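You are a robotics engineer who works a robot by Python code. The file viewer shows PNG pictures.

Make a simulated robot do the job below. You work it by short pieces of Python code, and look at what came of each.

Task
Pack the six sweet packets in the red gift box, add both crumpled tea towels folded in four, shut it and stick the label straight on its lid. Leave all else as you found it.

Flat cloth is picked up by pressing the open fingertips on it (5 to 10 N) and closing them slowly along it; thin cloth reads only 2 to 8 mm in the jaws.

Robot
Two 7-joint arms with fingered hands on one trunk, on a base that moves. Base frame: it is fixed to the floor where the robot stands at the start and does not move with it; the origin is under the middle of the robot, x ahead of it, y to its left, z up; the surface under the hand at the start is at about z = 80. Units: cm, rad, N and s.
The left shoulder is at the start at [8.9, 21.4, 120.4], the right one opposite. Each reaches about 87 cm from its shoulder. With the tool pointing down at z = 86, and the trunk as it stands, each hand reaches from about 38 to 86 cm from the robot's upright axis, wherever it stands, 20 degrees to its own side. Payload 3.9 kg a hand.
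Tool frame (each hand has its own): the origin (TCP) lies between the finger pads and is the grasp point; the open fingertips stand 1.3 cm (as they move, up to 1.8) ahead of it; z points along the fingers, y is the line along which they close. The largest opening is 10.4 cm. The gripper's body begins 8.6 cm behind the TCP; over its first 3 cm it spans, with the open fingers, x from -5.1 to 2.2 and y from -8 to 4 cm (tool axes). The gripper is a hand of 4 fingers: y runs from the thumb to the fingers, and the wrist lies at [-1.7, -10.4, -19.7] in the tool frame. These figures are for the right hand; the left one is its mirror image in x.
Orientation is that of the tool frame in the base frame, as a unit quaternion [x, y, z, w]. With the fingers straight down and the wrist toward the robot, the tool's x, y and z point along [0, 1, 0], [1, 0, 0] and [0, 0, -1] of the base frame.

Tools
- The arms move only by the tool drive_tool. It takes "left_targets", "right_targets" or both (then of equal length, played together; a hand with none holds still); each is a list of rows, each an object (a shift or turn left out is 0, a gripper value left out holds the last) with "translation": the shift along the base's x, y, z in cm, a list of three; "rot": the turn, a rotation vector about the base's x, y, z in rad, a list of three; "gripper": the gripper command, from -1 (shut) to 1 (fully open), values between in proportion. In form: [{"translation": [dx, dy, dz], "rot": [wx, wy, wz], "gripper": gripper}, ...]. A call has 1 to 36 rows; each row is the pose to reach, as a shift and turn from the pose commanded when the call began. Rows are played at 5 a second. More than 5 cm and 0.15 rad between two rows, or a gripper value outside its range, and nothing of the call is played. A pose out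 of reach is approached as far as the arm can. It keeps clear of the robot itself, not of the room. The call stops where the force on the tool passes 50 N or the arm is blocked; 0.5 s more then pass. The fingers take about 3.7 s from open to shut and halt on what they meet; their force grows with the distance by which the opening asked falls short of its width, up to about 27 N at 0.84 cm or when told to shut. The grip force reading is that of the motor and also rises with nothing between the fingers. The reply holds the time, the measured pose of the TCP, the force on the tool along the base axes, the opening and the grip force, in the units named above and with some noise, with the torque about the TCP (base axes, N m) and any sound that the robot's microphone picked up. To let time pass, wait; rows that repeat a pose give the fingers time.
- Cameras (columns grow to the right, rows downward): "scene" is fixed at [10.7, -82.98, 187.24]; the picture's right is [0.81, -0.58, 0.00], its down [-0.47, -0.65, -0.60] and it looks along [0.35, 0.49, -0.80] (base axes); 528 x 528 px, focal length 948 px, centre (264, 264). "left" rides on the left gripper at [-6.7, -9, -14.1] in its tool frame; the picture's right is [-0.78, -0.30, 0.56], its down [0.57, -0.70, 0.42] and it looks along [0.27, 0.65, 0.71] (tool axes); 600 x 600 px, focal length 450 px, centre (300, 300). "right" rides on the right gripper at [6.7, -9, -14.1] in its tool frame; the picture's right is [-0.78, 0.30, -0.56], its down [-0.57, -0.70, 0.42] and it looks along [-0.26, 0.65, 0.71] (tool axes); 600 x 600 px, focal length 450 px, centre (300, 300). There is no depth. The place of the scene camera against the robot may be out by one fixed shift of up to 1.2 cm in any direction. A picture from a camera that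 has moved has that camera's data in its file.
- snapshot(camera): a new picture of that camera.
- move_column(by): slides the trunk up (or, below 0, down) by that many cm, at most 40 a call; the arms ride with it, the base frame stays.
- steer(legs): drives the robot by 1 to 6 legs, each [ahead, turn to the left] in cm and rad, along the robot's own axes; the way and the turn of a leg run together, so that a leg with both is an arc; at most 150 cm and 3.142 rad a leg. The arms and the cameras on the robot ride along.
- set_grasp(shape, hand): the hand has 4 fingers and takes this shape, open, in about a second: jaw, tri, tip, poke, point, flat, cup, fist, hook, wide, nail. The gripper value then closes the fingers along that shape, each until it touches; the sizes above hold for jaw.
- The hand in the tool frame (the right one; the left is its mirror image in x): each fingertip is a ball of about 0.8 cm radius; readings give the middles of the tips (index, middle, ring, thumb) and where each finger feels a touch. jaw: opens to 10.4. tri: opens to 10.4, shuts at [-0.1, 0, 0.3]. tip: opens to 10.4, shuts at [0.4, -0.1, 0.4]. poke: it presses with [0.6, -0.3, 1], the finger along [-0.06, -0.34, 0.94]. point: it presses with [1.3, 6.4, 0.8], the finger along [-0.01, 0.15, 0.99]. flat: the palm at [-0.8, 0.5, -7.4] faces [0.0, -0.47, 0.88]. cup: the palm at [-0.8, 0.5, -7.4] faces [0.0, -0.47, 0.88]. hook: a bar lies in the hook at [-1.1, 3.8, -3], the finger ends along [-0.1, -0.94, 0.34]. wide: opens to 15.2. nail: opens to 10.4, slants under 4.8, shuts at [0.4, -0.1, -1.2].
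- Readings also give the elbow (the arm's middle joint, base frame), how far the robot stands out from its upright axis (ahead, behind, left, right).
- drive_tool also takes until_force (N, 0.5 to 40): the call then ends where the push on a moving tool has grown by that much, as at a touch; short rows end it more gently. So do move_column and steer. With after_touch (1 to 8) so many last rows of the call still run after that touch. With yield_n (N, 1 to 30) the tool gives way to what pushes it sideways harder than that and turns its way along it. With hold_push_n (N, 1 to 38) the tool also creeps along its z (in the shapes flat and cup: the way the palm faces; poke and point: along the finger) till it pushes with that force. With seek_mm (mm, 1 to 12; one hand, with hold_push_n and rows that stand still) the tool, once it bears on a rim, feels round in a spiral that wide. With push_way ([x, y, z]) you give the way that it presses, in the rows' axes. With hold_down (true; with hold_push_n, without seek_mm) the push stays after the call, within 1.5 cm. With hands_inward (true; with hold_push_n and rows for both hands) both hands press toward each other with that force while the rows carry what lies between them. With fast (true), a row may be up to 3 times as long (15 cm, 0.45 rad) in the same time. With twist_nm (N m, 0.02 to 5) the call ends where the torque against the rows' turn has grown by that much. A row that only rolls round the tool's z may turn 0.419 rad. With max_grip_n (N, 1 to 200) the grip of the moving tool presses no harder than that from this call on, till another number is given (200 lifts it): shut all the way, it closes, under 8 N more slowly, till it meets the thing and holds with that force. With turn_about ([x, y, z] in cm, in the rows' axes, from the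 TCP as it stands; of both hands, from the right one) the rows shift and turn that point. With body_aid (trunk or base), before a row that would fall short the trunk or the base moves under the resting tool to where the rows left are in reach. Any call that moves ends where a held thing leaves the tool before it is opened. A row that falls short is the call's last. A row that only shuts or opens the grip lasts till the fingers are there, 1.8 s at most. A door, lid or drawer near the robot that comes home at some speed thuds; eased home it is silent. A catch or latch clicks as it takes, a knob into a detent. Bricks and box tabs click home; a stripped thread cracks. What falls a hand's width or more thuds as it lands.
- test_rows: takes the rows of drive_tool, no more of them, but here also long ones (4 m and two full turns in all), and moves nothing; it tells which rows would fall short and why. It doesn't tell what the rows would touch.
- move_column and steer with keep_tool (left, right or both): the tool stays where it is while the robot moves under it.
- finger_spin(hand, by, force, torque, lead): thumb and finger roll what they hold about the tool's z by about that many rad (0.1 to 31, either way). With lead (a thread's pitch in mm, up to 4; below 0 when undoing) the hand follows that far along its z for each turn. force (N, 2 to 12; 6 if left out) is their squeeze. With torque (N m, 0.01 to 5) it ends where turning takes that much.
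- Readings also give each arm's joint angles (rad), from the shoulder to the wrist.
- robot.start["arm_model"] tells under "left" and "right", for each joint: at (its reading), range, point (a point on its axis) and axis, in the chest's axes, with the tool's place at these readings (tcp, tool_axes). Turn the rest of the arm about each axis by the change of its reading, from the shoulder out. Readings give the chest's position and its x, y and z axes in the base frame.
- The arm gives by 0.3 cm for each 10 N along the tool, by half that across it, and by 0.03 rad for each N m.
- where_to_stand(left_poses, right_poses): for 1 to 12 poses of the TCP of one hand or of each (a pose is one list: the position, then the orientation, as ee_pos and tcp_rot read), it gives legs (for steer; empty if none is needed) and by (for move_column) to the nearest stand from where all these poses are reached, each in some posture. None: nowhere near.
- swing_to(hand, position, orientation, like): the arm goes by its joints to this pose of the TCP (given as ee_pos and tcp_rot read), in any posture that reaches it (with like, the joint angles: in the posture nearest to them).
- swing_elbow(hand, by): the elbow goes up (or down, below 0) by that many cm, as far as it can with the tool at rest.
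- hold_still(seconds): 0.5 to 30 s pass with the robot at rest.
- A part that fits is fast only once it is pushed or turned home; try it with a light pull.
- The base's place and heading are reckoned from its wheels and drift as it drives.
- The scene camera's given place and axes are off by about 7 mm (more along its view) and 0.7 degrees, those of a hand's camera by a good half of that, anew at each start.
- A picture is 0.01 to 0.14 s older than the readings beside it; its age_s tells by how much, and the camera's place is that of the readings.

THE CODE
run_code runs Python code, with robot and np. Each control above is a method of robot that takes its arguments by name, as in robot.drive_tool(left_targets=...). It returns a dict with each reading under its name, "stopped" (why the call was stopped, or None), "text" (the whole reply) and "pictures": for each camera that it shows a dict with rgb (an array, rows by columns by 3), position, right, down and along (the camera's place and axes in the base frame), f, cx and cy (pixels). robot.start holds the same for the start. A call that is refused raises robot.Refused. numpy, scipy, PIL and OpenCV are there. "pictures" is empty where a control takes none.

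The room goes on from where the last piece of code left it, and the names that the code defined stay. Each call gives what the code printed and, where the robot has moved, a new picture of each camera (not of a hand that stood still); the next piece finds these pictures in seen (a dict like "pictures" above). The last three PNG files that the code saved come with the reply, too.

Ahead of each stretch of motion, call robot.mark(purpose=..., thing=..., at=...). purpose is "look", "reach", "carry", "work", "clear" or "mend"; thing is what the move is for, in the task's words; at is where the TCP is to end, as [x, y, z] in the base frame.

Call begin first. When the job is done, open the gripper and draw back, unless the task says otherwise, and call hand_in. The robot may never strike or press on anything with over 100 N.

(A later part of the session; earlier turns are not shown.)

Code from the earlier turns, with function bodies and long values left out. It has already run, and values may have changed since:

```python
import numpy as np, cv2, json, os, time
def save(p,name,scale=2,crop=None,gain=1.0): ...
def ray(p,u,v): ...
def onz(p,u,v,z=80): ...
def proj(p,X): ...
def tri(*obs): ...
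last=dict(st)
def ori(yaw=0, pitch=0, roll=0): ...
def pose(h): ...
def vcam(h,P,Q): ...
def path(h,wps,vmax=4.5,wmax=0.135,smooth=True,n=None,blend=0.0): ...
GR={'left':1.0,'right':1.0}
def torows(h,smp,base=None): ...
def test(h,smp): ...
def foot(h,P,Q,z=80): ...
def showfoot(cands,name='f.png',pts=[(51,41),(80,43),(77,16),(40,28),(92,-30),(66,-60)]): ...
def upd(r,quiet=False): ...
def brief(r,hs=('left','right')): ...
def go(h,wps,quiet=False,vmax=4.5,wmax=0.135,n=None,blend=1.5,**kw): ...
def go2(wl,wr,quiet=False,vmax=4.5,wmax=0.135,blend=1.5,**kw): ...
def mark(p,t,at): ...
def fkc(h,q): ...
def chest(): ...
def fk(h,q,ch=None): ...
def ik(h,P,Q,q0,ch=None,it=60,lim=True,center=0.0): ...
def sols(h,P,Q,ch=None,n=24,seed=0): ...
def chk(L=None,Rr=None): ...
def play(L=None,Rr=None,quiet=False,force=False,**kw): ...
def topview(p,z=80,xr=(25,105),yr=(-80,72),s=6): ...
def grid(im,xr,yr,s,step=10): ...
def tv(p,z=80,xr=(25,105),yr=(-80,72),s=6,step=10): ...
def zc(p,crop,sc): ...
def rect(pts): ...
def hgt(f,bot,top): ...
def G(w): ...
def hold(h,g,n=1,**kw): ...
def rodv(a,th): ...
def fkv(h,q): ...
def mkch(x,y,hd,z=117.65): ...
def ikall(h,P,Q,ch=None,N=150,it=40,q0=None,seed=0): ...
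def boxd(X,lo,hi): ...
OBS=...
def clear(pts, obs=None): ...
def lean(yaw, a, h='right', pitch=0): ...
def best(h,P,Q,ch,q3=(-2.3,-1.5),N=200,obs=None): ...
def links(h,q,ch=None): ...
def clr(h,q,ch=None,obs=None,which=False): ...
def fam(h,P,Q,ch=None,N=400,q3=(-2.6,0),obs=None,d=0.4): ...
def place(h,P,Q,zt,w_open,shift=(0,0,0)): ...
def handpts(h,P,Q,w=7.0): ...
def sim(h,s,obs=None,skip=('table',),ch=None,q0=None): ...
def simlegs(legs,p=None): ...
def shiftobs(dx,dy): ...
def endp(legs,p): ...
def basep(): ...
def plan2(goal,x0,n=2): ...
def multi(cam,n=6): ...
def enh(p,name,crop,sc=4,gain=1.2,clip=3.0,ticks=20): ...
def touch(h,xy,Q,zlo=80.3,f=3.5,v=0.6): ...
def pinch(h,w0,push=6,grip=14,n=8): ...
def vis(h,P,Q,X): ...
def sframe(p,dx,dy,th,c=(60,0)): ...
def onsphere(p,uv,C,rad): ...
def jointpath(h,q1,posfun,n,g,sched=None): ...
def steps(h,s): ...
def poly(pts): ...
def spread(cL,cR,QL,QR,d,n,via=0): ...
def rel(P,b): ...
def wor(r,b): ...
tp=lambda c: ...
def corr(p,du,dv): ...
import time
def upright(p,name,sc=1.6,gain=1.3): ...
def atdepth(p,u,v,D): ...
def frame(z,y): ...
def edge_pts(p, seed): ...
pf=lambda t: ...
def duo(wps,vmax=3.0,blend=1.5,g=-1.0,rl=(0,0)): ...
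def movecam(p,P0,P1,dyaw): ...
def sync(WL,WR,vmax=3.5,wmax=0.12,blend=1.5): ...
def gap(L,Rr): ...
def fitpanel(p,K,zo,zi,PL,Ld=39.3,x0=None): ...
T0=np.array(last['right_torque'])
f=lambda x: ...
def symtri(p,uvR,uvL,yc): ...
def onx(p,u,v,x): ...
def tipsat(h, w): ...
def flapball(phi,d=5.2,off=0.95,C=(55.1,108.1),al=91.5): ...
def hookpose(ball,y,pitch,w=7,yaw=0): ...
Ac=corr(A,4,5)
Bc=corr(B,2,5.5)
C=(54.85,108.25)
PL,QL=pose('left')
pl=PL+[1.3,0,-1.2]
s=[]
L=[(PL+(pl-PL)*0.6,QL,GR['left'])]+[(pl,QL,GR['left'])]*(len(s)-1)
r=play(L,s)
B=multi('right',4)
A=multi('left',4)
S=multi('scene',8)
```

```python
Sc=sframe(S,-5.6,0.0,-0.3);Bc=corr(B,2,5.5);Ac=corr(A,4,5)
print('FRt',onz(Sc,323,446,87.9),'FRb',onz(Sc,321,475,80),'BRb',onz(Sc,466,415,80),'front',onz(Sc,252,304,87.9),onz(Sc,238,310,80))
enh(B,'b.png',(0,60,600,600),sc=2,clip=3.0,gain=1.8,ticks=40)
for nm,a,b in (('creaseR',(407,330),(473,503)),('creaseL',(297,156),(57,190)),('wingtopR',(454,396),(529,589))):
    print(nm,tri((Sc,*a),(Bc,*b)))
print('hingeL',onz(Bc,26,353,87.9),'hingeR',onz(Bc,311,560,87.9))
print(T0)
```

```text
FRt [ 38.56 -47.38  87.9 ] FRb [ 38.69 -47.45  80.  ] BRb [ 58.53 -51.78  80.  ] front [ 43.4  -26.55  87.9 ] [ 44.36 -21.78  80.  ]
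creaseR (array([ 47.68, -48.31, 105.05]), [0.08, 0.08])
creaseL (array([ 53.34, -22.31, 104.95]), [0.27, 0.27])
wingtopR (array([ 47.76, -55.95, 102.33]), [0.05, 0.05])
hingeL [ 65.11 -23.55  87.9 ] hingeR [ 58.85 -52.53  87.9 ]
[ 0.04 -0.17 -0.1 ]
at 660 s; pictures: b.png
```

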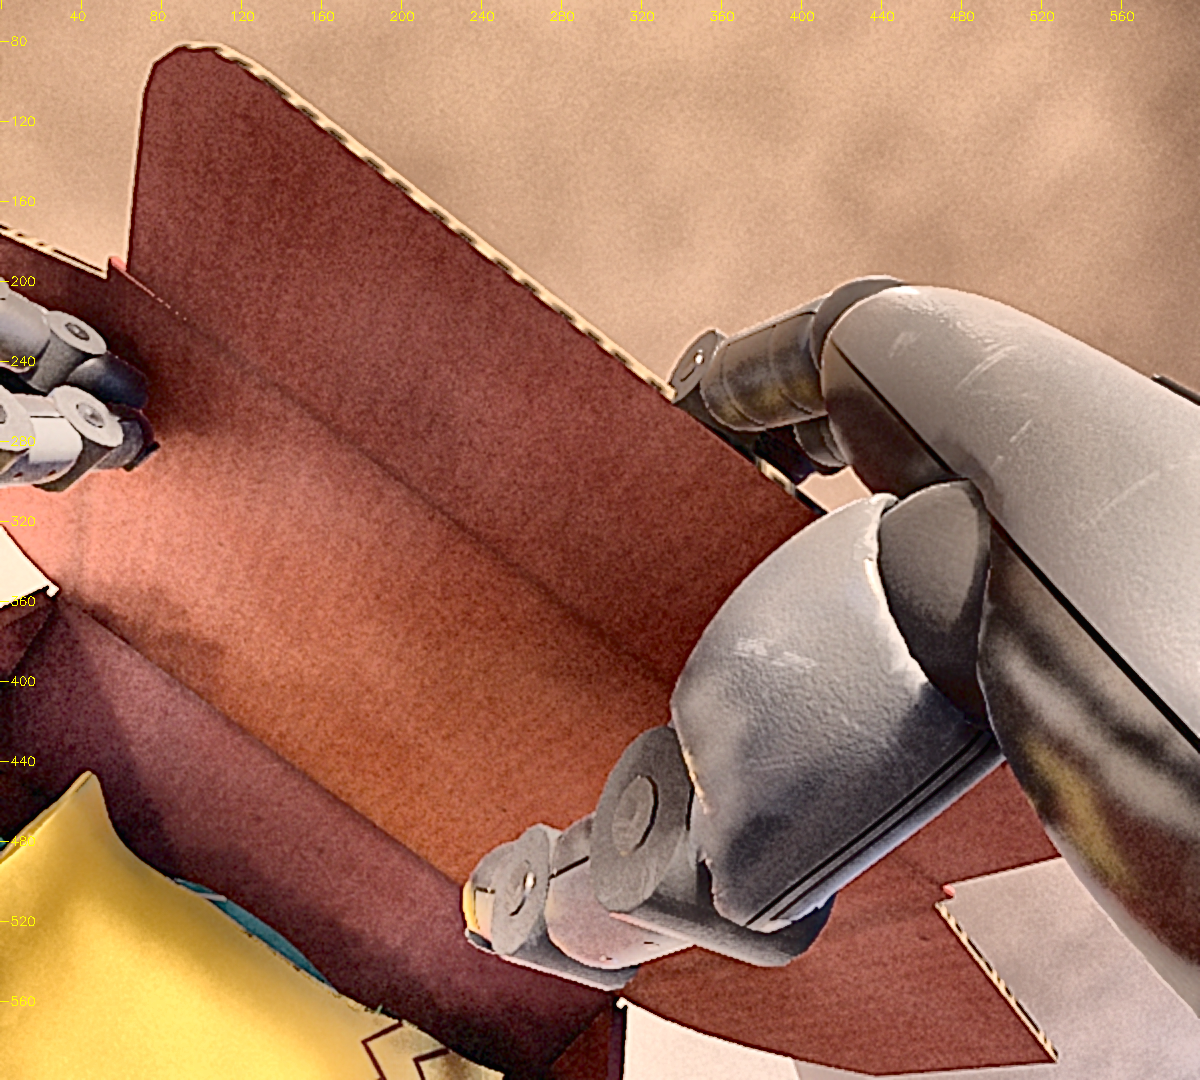

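```python
P,Q=pose('right')
mark('mend','red gift box lid flap',P+[2.6,0,3.6])
r=play(None,[(P+[0.1,0,0.5],Q,G(7)),(P+[0.6,0,1.3],Q,G(7)),(P+[1.5,0,2.4],Q,G(7)),(P+[2.6,0,3.6],Q,G(7))])
print(r.get('right_touch'),r.get('left_touch'),r['left_contact_force'],r['right_torque'])
time.sleep(0.5)
B=multi('right',4);A=multi('left',4);S=multi('scene',6);upright(B,'r.png');upright(A,'l.png');enh(S,'s.png',(220,80,528,500),sc=3,clip=3.0)
```

```text
t=661.5 stopped=None
  R p=[48.16, -36.0, 108.49] F=[3.2, 0.2, -2.2] w=6.56 gf=0.0
  extra: {'left_touch': [[-0.99, 0.24, 0.9], None, None, None], 'right_touch': [[1.11, 3.83, -3.18], [-1.05, 3.08, 0.29], [-3.34, 3.37, -3.48], None], "right joints allow a turn about the tool's z of": [0.524, -4.712]}
[[1.11, 3.83, -3.18], [-1.05, 3.08, 0.29], [-3.34, 3.37, -3.48], None] [[-0.99, 0.24, 0.9], None, None, None] [-2.2, -0.3, -0.8] [0.78, -0.22, -0.73]
at 661 s; pictures: scene, right, r.png, l.png, s.png
```

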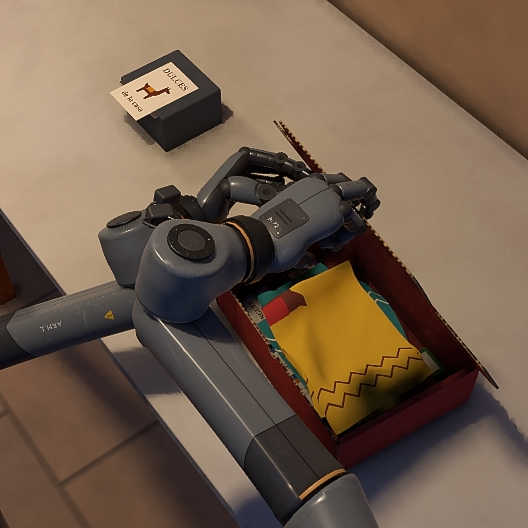

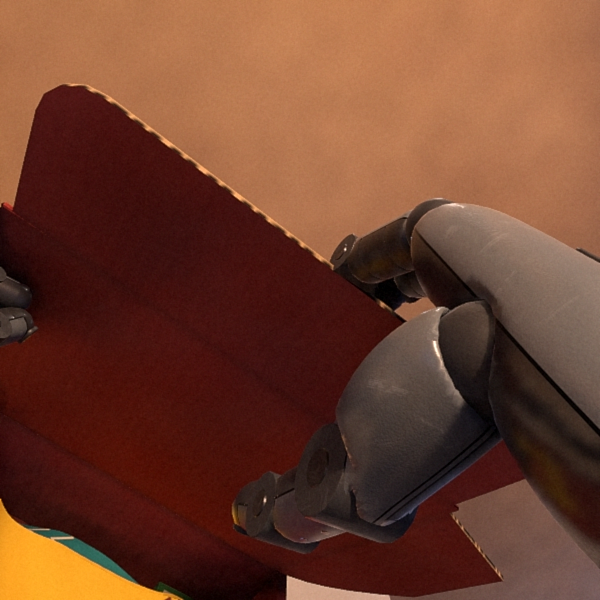

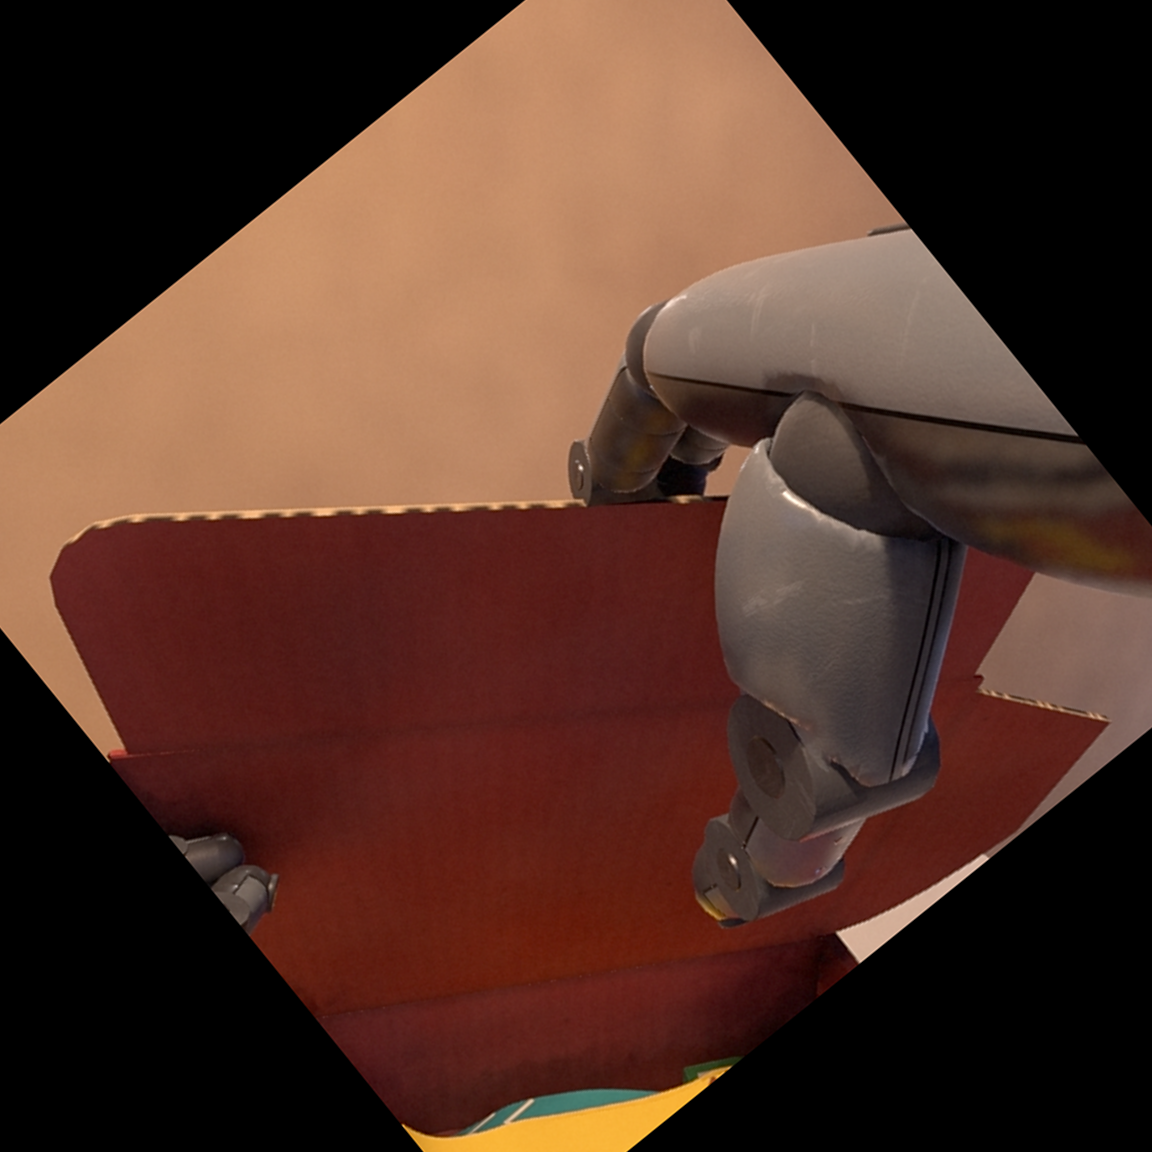

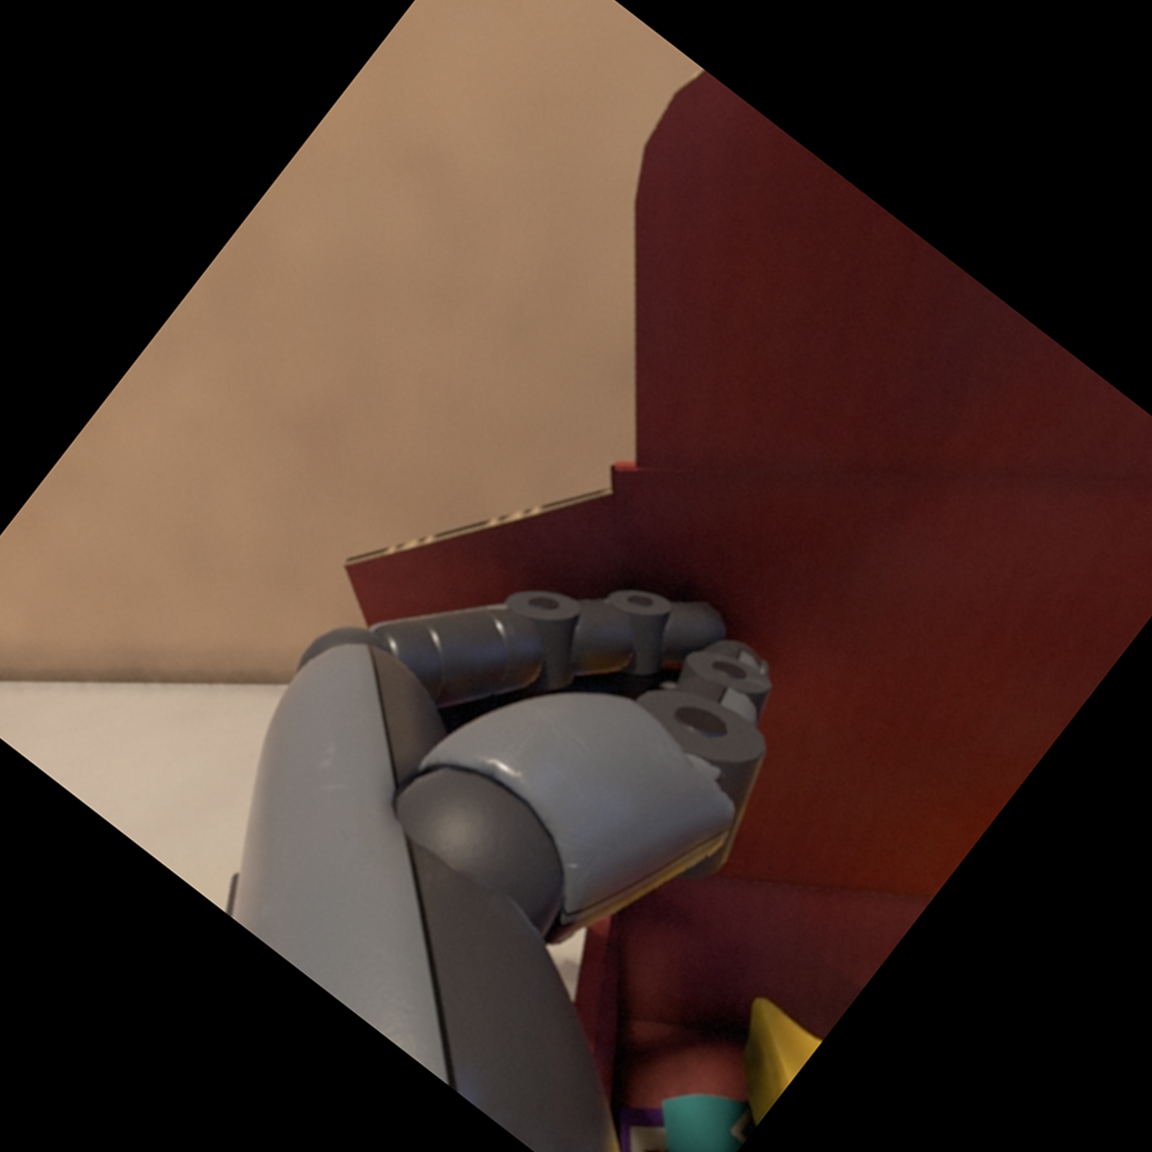

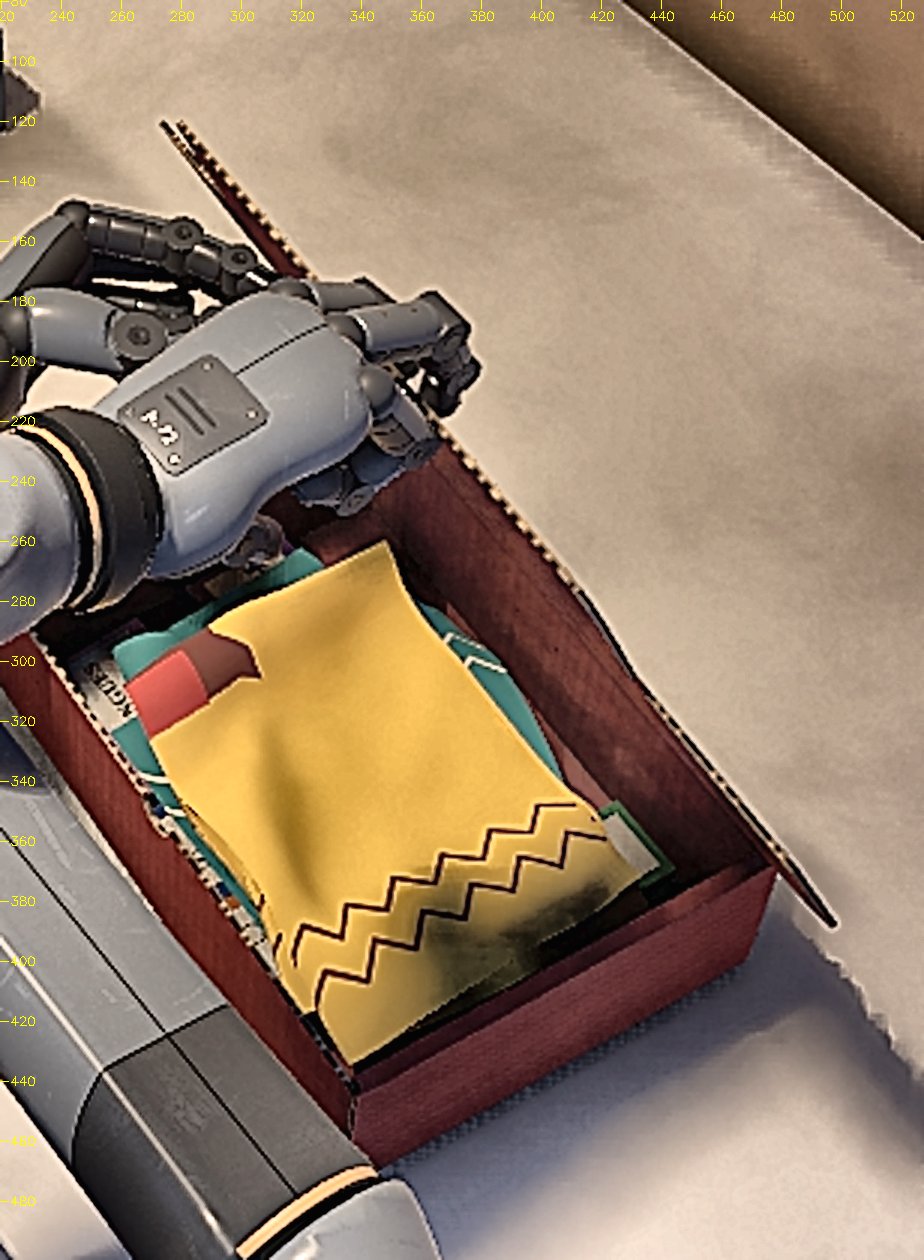

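```python
Sc=sframe(S,-5.6,0.0,-0.3);Bc=corr(B,2,5.5);Ac=corr(A,4,5)
print('FRt',onz(Sc,338,445,87.9),'BRt',onz(Sc,479,370,87.9),'BRb',onz(Sc,468,402,80),'bottom',onz(Sc,348,468,80),'front',onz(Sc,231,291,87.9))
print('BRt tri',tri((Sc,479,370),(Bc,288,575)))
print('wingtopR',tri((Sc,498,388),(Bc,502,581)))
print('creaseL',tri((Ac,368,277),(Bc,4,205)))
print(last['right_fingertips'],last['right_contact_force'],last['right_torque'])
enh(B,'b.png',(0,60,600,600),sc=2,clip=3.0,gain=1.8,ticks=40);enh(A,'a.png',(0,150,600,600),sc=2,clip=3.0,gain=1.8,ticks=40)
r=robot.hold_still(seconds=0.5) if False else None
```

```text
FRt [ 40.03 -48.29  87.9 ] BRt [ 60.03 -50.51  87.9 ] BRb [ 60.02 -50.56  80.  ] bottom [ 41.92 -48.66  80.  ] front [ 42.39 -23.33  87.9 ]
BRt tri (array([ 59.5 , -50.81,  88.7 ]), [0.08, 0.08])
wingtopR (array([ 52.45, -57.71, 102.34]), [0.35, 0.35])
creaseL (array([ 52.38, -22.28, 106.76]), [0.21, 0.21])
[[1.04, 3.79, 0.45], [-1.12, 3.86, 0.39], [-3.07, -0.73, -5.49], [-0.05, -4.47, 0.26]] [3.2, 0.2, -2.2] [0.78, -0.22, -0.73]
at 661 s; pictures: b.png, a.png
```

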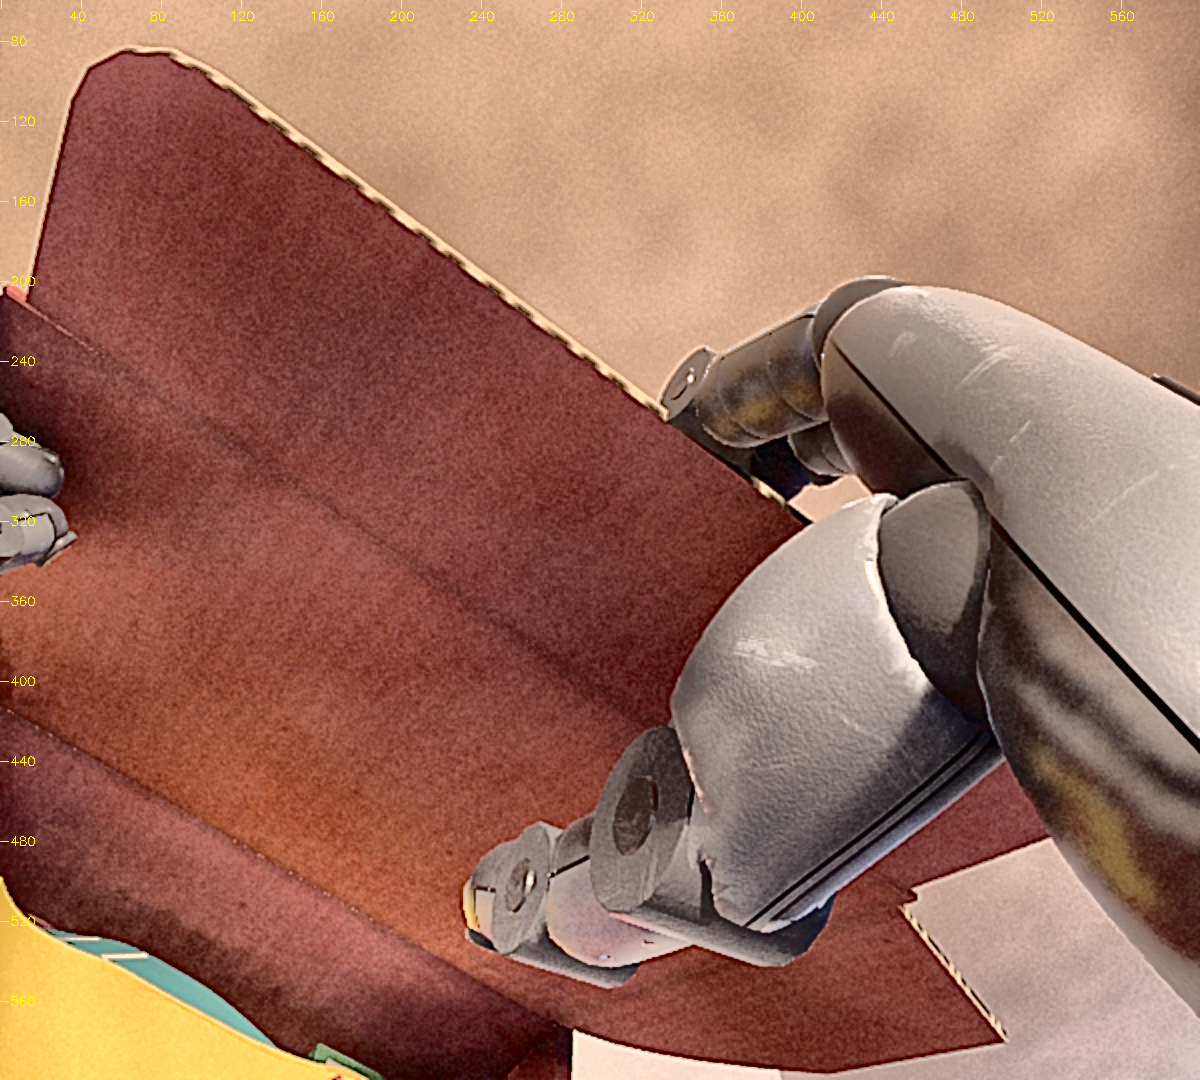

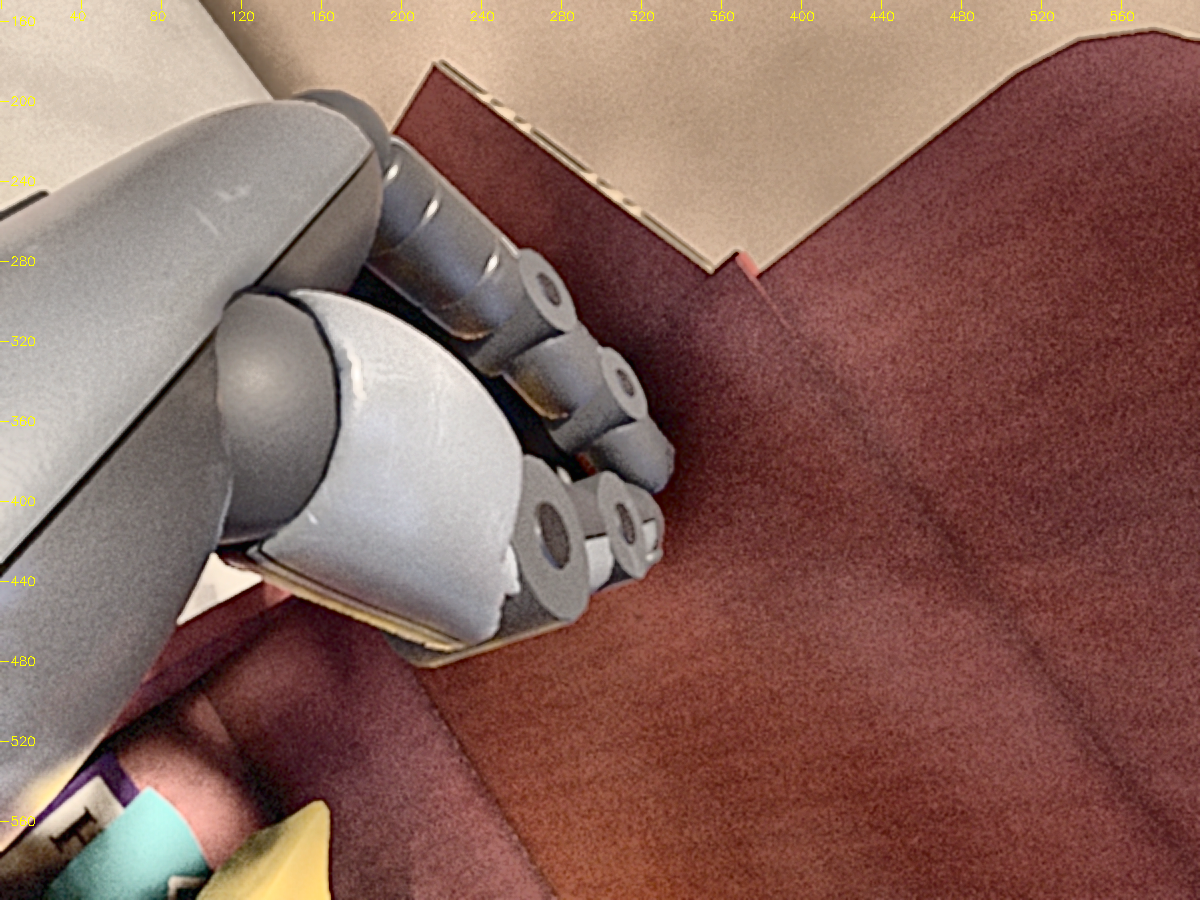

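```python
P,Q=pose('right')
mark('mend','red gift box lid flap',P+[-1,0,8])
g=G(9.5)
r=play(None,[(P,Q,G(8.3)),(P+[0,0,0],Q,g),(P+[-0.2,0,0.5],Q,g),(P+[-0.5,0,1.8],Q,g),(P+[-0.7,0,3.8],Q,g),(P+[-0.7,0,6],Q,g),(P+[-0.7,0,7.5],Q,g)])
print(r.get('right_touch'),r.get('left_touch'),r['left_contact_force'],r['right_torque'])
time.sleep(0.5)
B=multi('right',4);A=multi('left',4);S=multi('scene',6);upright(B,'r.png');upright(A,'l.png');enh(S,'s.png',(200,60,528,500),sc=2.8,clip=3.0)
```

```text
t=664.4 stopped=None
  R p=[47.39, -35.91, 116.06] F=[-0.7, 0.2, -0.4] w=9.31 gf=0.1
  extra: {"right joints allow a turn about the tool's z of": [0.349, -4.538]}
None None [1.0, -1.0, -0.4] [0.02, -0.1, -0.07]
at 664 s; pictures: scene, right, r.png, l.png, s.png
```

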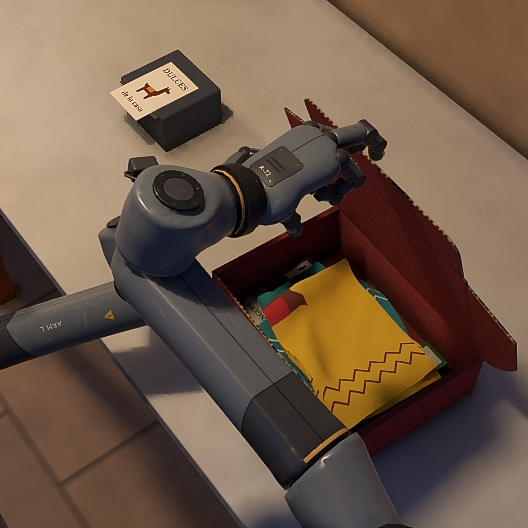

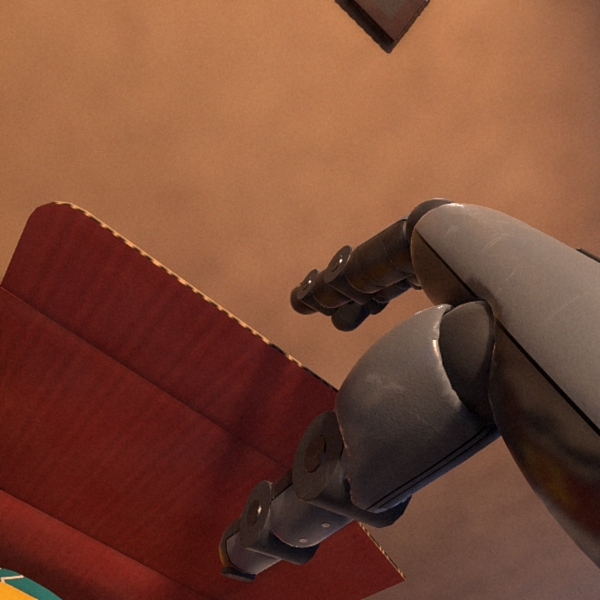

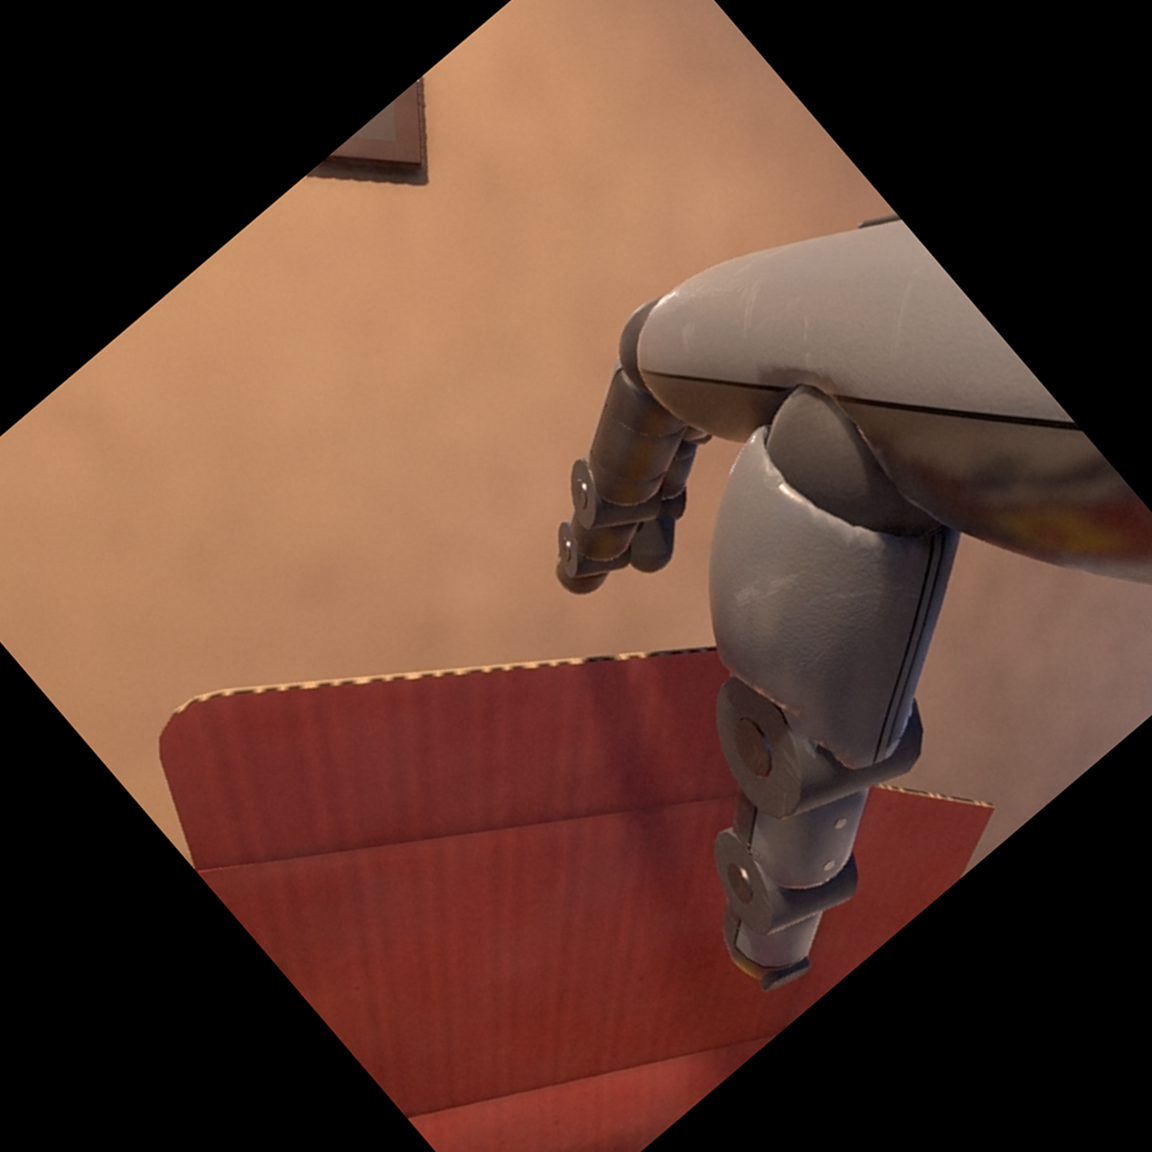

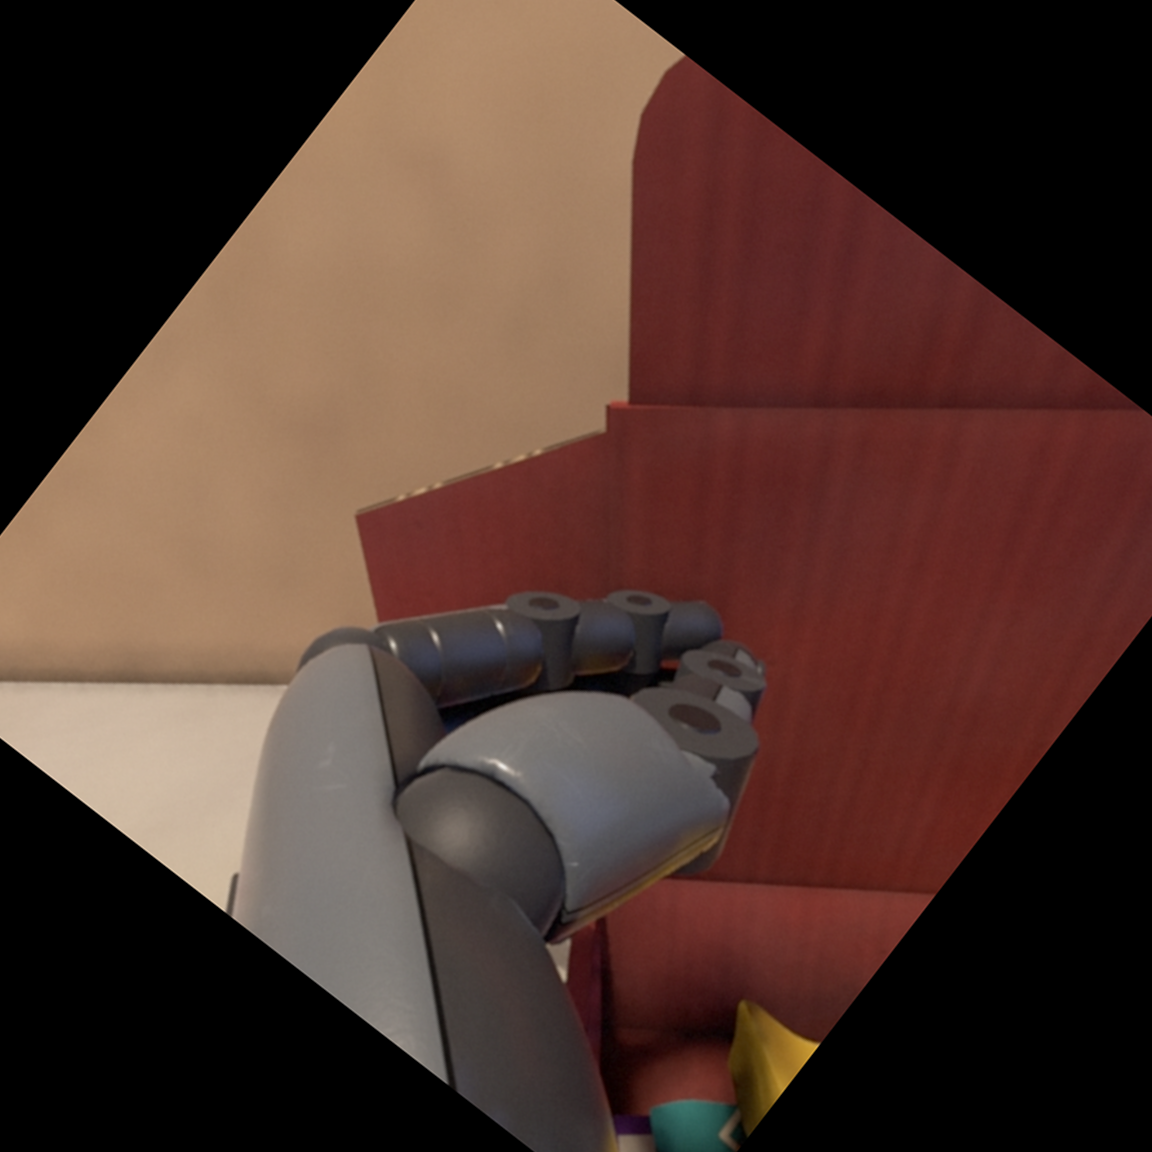

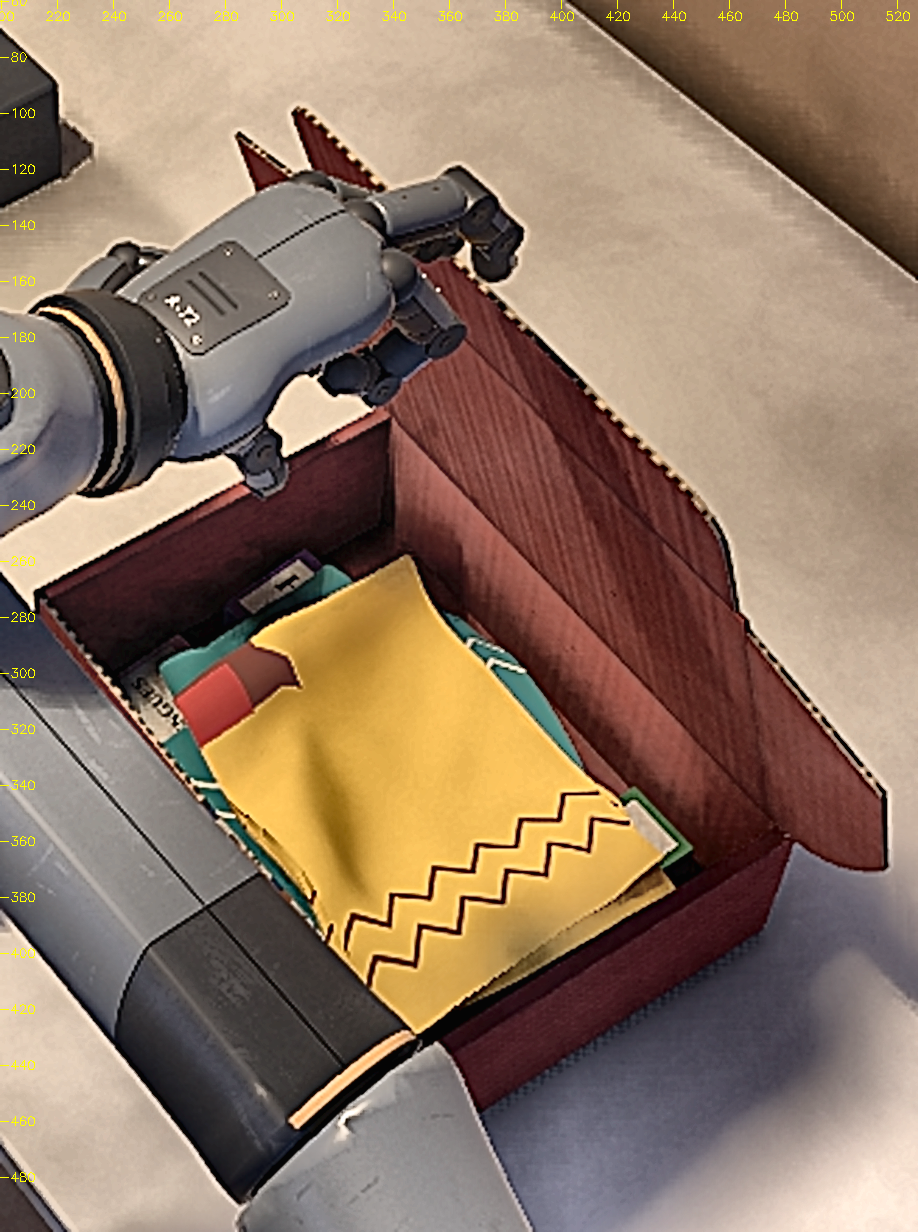

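```python
S=multi('scene',10);Sc=sframe(S,-5.6,0.0,-0.3);Bc=corr(B,2,5.5);Ac=corr(A,4,5)
print('FLt',onz(Sc,212,272,87.9),'BLt',onz(Sc,337,205,87.9),'BRt',onz(Sc,482,360,87.9),'BRb',onz(Sc,472,392,80),'botR',onz(Sc,373,455,80))
print('green',onz(Sc,447,367,82.8),onz(Sc,427,341,82.8),'purple',onz(Sc,308,256,82.8),onz(Sc,280,274,82.8),'pink',onz(Sc,264,287,82.8))
print('yellow',onz(Sc,346,258,86),onz(Sc,442,377,85.5),onz(Sc,348,429,85.5),onz(Sc,262,308,85.5))
print('wingtopR',tri((Sc,516,342),(Bc,404,579)),'wingtopL',tri((Sc,284,107),(Ac,257,168)))
print('creaseL',tri((Ac,389,245),(Bc,0,286)))
enh(S,'s.png',(200,230,400,440),sc=5,clip=3.0,gain=1.5,ticks=10)
```

```text
FLt [ 42.11 -19.39  87.9 ] BLt [ 62.43 -19.96  87.9 ] BRt [ 61.3 -49.7  87.9] BRb [ 61.43 -49.8   80.  ] botR [ 45.49 -49.12  80.  ]
green [ 59.87 -46.15  82.8 ] [ 60.42 -41.73  82.8 ] purple [ 56.35 -21.65  82.8 ] [ 51.37 -21.86  82.8 ] pink [ 48.32 -22.35  82.8 ]
yellow [ 58.7  -26.77  86.  ] [ 56.98 -47.79  85.5 ] [ 43.14 -46.52  85.5 ] [ 45.02 -26.47  85.5 ]
wingtopR (array([ 55.93, -55.8 , 104.49]), [0.22, 0.22]) wingtopL (array([ 56.7 , -15.27, 105.53]), [0.3, 0.3])
creaseL (array([ 55.88, -22.03, 107.69]), [0.41, 0.41])
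at 664 s; pictures: s.png
```

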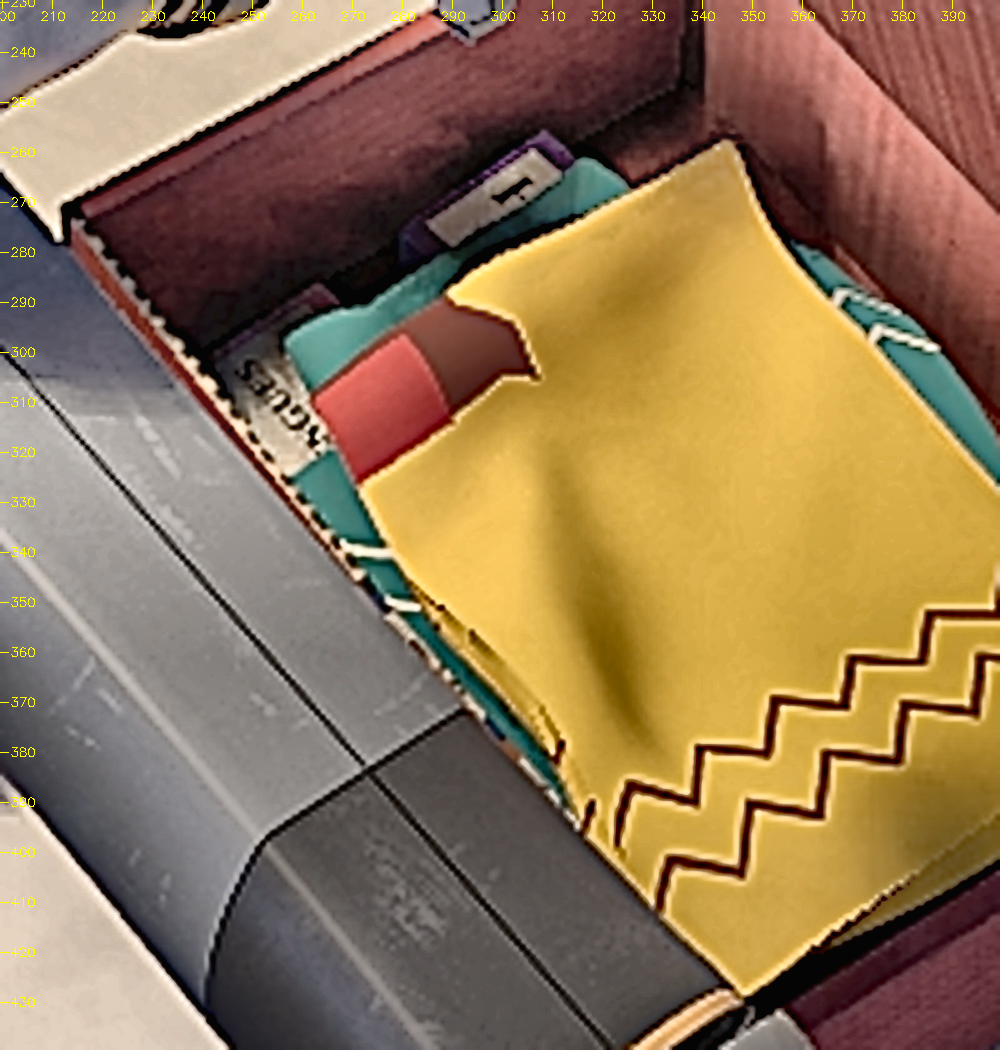

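```python
mark('mend','red gift box',(42.3,-30.5,92))
r=robot.set_grasp(shape='jaw',hand='right');upd(r,True);GR['right']=1.0;print(r['right_fingertips'],r['right_gripper_width'])
OBS.update({'box':([41.3,-49.8,80],[62.4,-19.5,87.9]),'lid':([57,-50.2,80],[63,-20.5,105]),'flaps':([57,-57,88],[63,-14,105])})
def lidpt(al,r,phi=0,d=0,off=0,H=(61.3,87.95)):
    th=np.radians(180-al);c=np.array([H[0]+r*np.cos(th),0,H[1]+r*np.sin(th)]);t2=th+np.radians(phi)
    return c+np.array([d*np.cos(t2)+off*np.sin(t2),0,d*np.sin(t2)-off*np.cos(t2)])
pp=lidpt(72.5,20.25,0,3.8)+[0,-36,0];Qr=ori(-2,22,0)
WL=[((48,-24.5,99.5),ori(32,0,-75),G(1.5)),((43.5,-28,95.5),ori(10,0,-50),G(3.5)),((42.3,-30.5,92),ori(-2,0,-35),G(4))]
WR=[((50.5,-36,118),ori(-1,27,0),G(8)),(pp-Qr.apply([0,0,5.5]),Qr,G(5.5)),(pp-Qr.apply([0,0,0.3]),Qr,G(4))]
L,Rr=sync(WL,WR,3,0.11,1.0)
print(pp,len(L),chk(L,Rr)[1][:200],gap(L,Rr).min());sim('left',L);sim('right',Rr)
```

```text
[[1.22, 5.8, 0.22], [-1.07, 5.98, 0.39], [-3.43, 5.05, 0.21], [0.04, -5.93, 0.14]] 9.66
[ 54.07 -36.   110.89] 13 every row is in reach
left fingertips at the last pose, as now bent (base frame): [[42.7, -31.4, 92.0], [42.6, -29.9, 91.0], [41.9, -24.7, 95.1], [41.6, -30.5, 91.7]]
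right fingertips at the last pose 10.715180898407308
sim: n=13 ikfail=0 arm 9.0 (box3 row 0) hand 1.8 (lid row 0) qend=[ 0.59  1.23 -1.02  2.31  0.49 -0.74  1.69]
sim: n=13 ikfail=0 arm 19.2 (lid4 row 12) hand 6.0 (lid row 12) qend=[ 1.21  0.67 -1.01  1.96  0.41 -1.59  1.34]
at 666 s; pictures: scene, right
```

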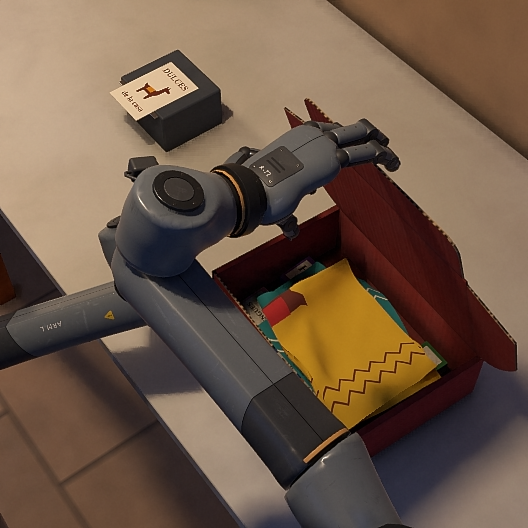

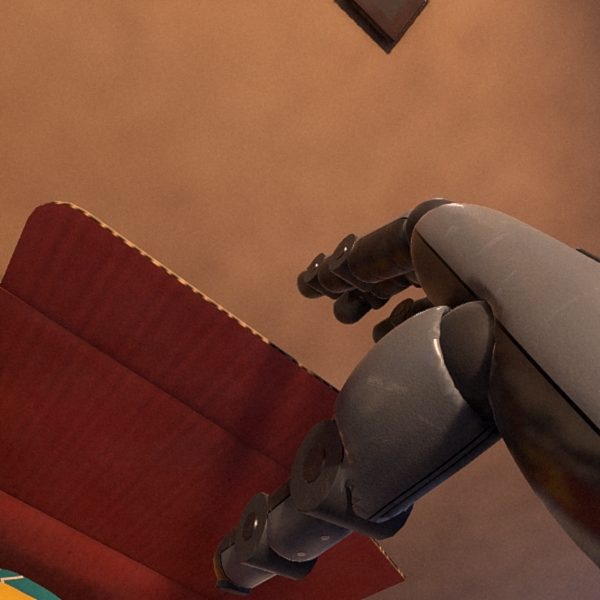

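```python
B0=multi('right',4)
r=play(L,Rr)
B=multi('right',5);A=multi('left',6);S=multi('scene',4);upright(B,'r.png');enh(A,'a.png',(100,100,600,600),sc=2.3,clip=2.5,gain=1.5,ticks=40)
print(r['right_fingertips'],r.get('right_touch'))
```

```text
t=671.4 stopped=None
  L p=[42.24, -30.47, 91.99] F=[0.6, -0.7, -0.6] w=3.97 gf=0.0
  R p=[53.94, -36.01, 111.19] F=[-0.5, 0.4, -0.7] w=4.03 gf=0.2
  extra: {"left joints allow a turn about the tool's z of": [6.283, -1.745], "right joints allow a turn about the tool's z of": [1.571, -4.189]}
[[0.89, 2.78, 0.37], [-1.13, 2.71, 0.42], [-3.27, 2.9, 0.07], [0.02, -2.88, 0.33]] None
at 671 s; pictures: scene, right, left, r.png, a.png
```

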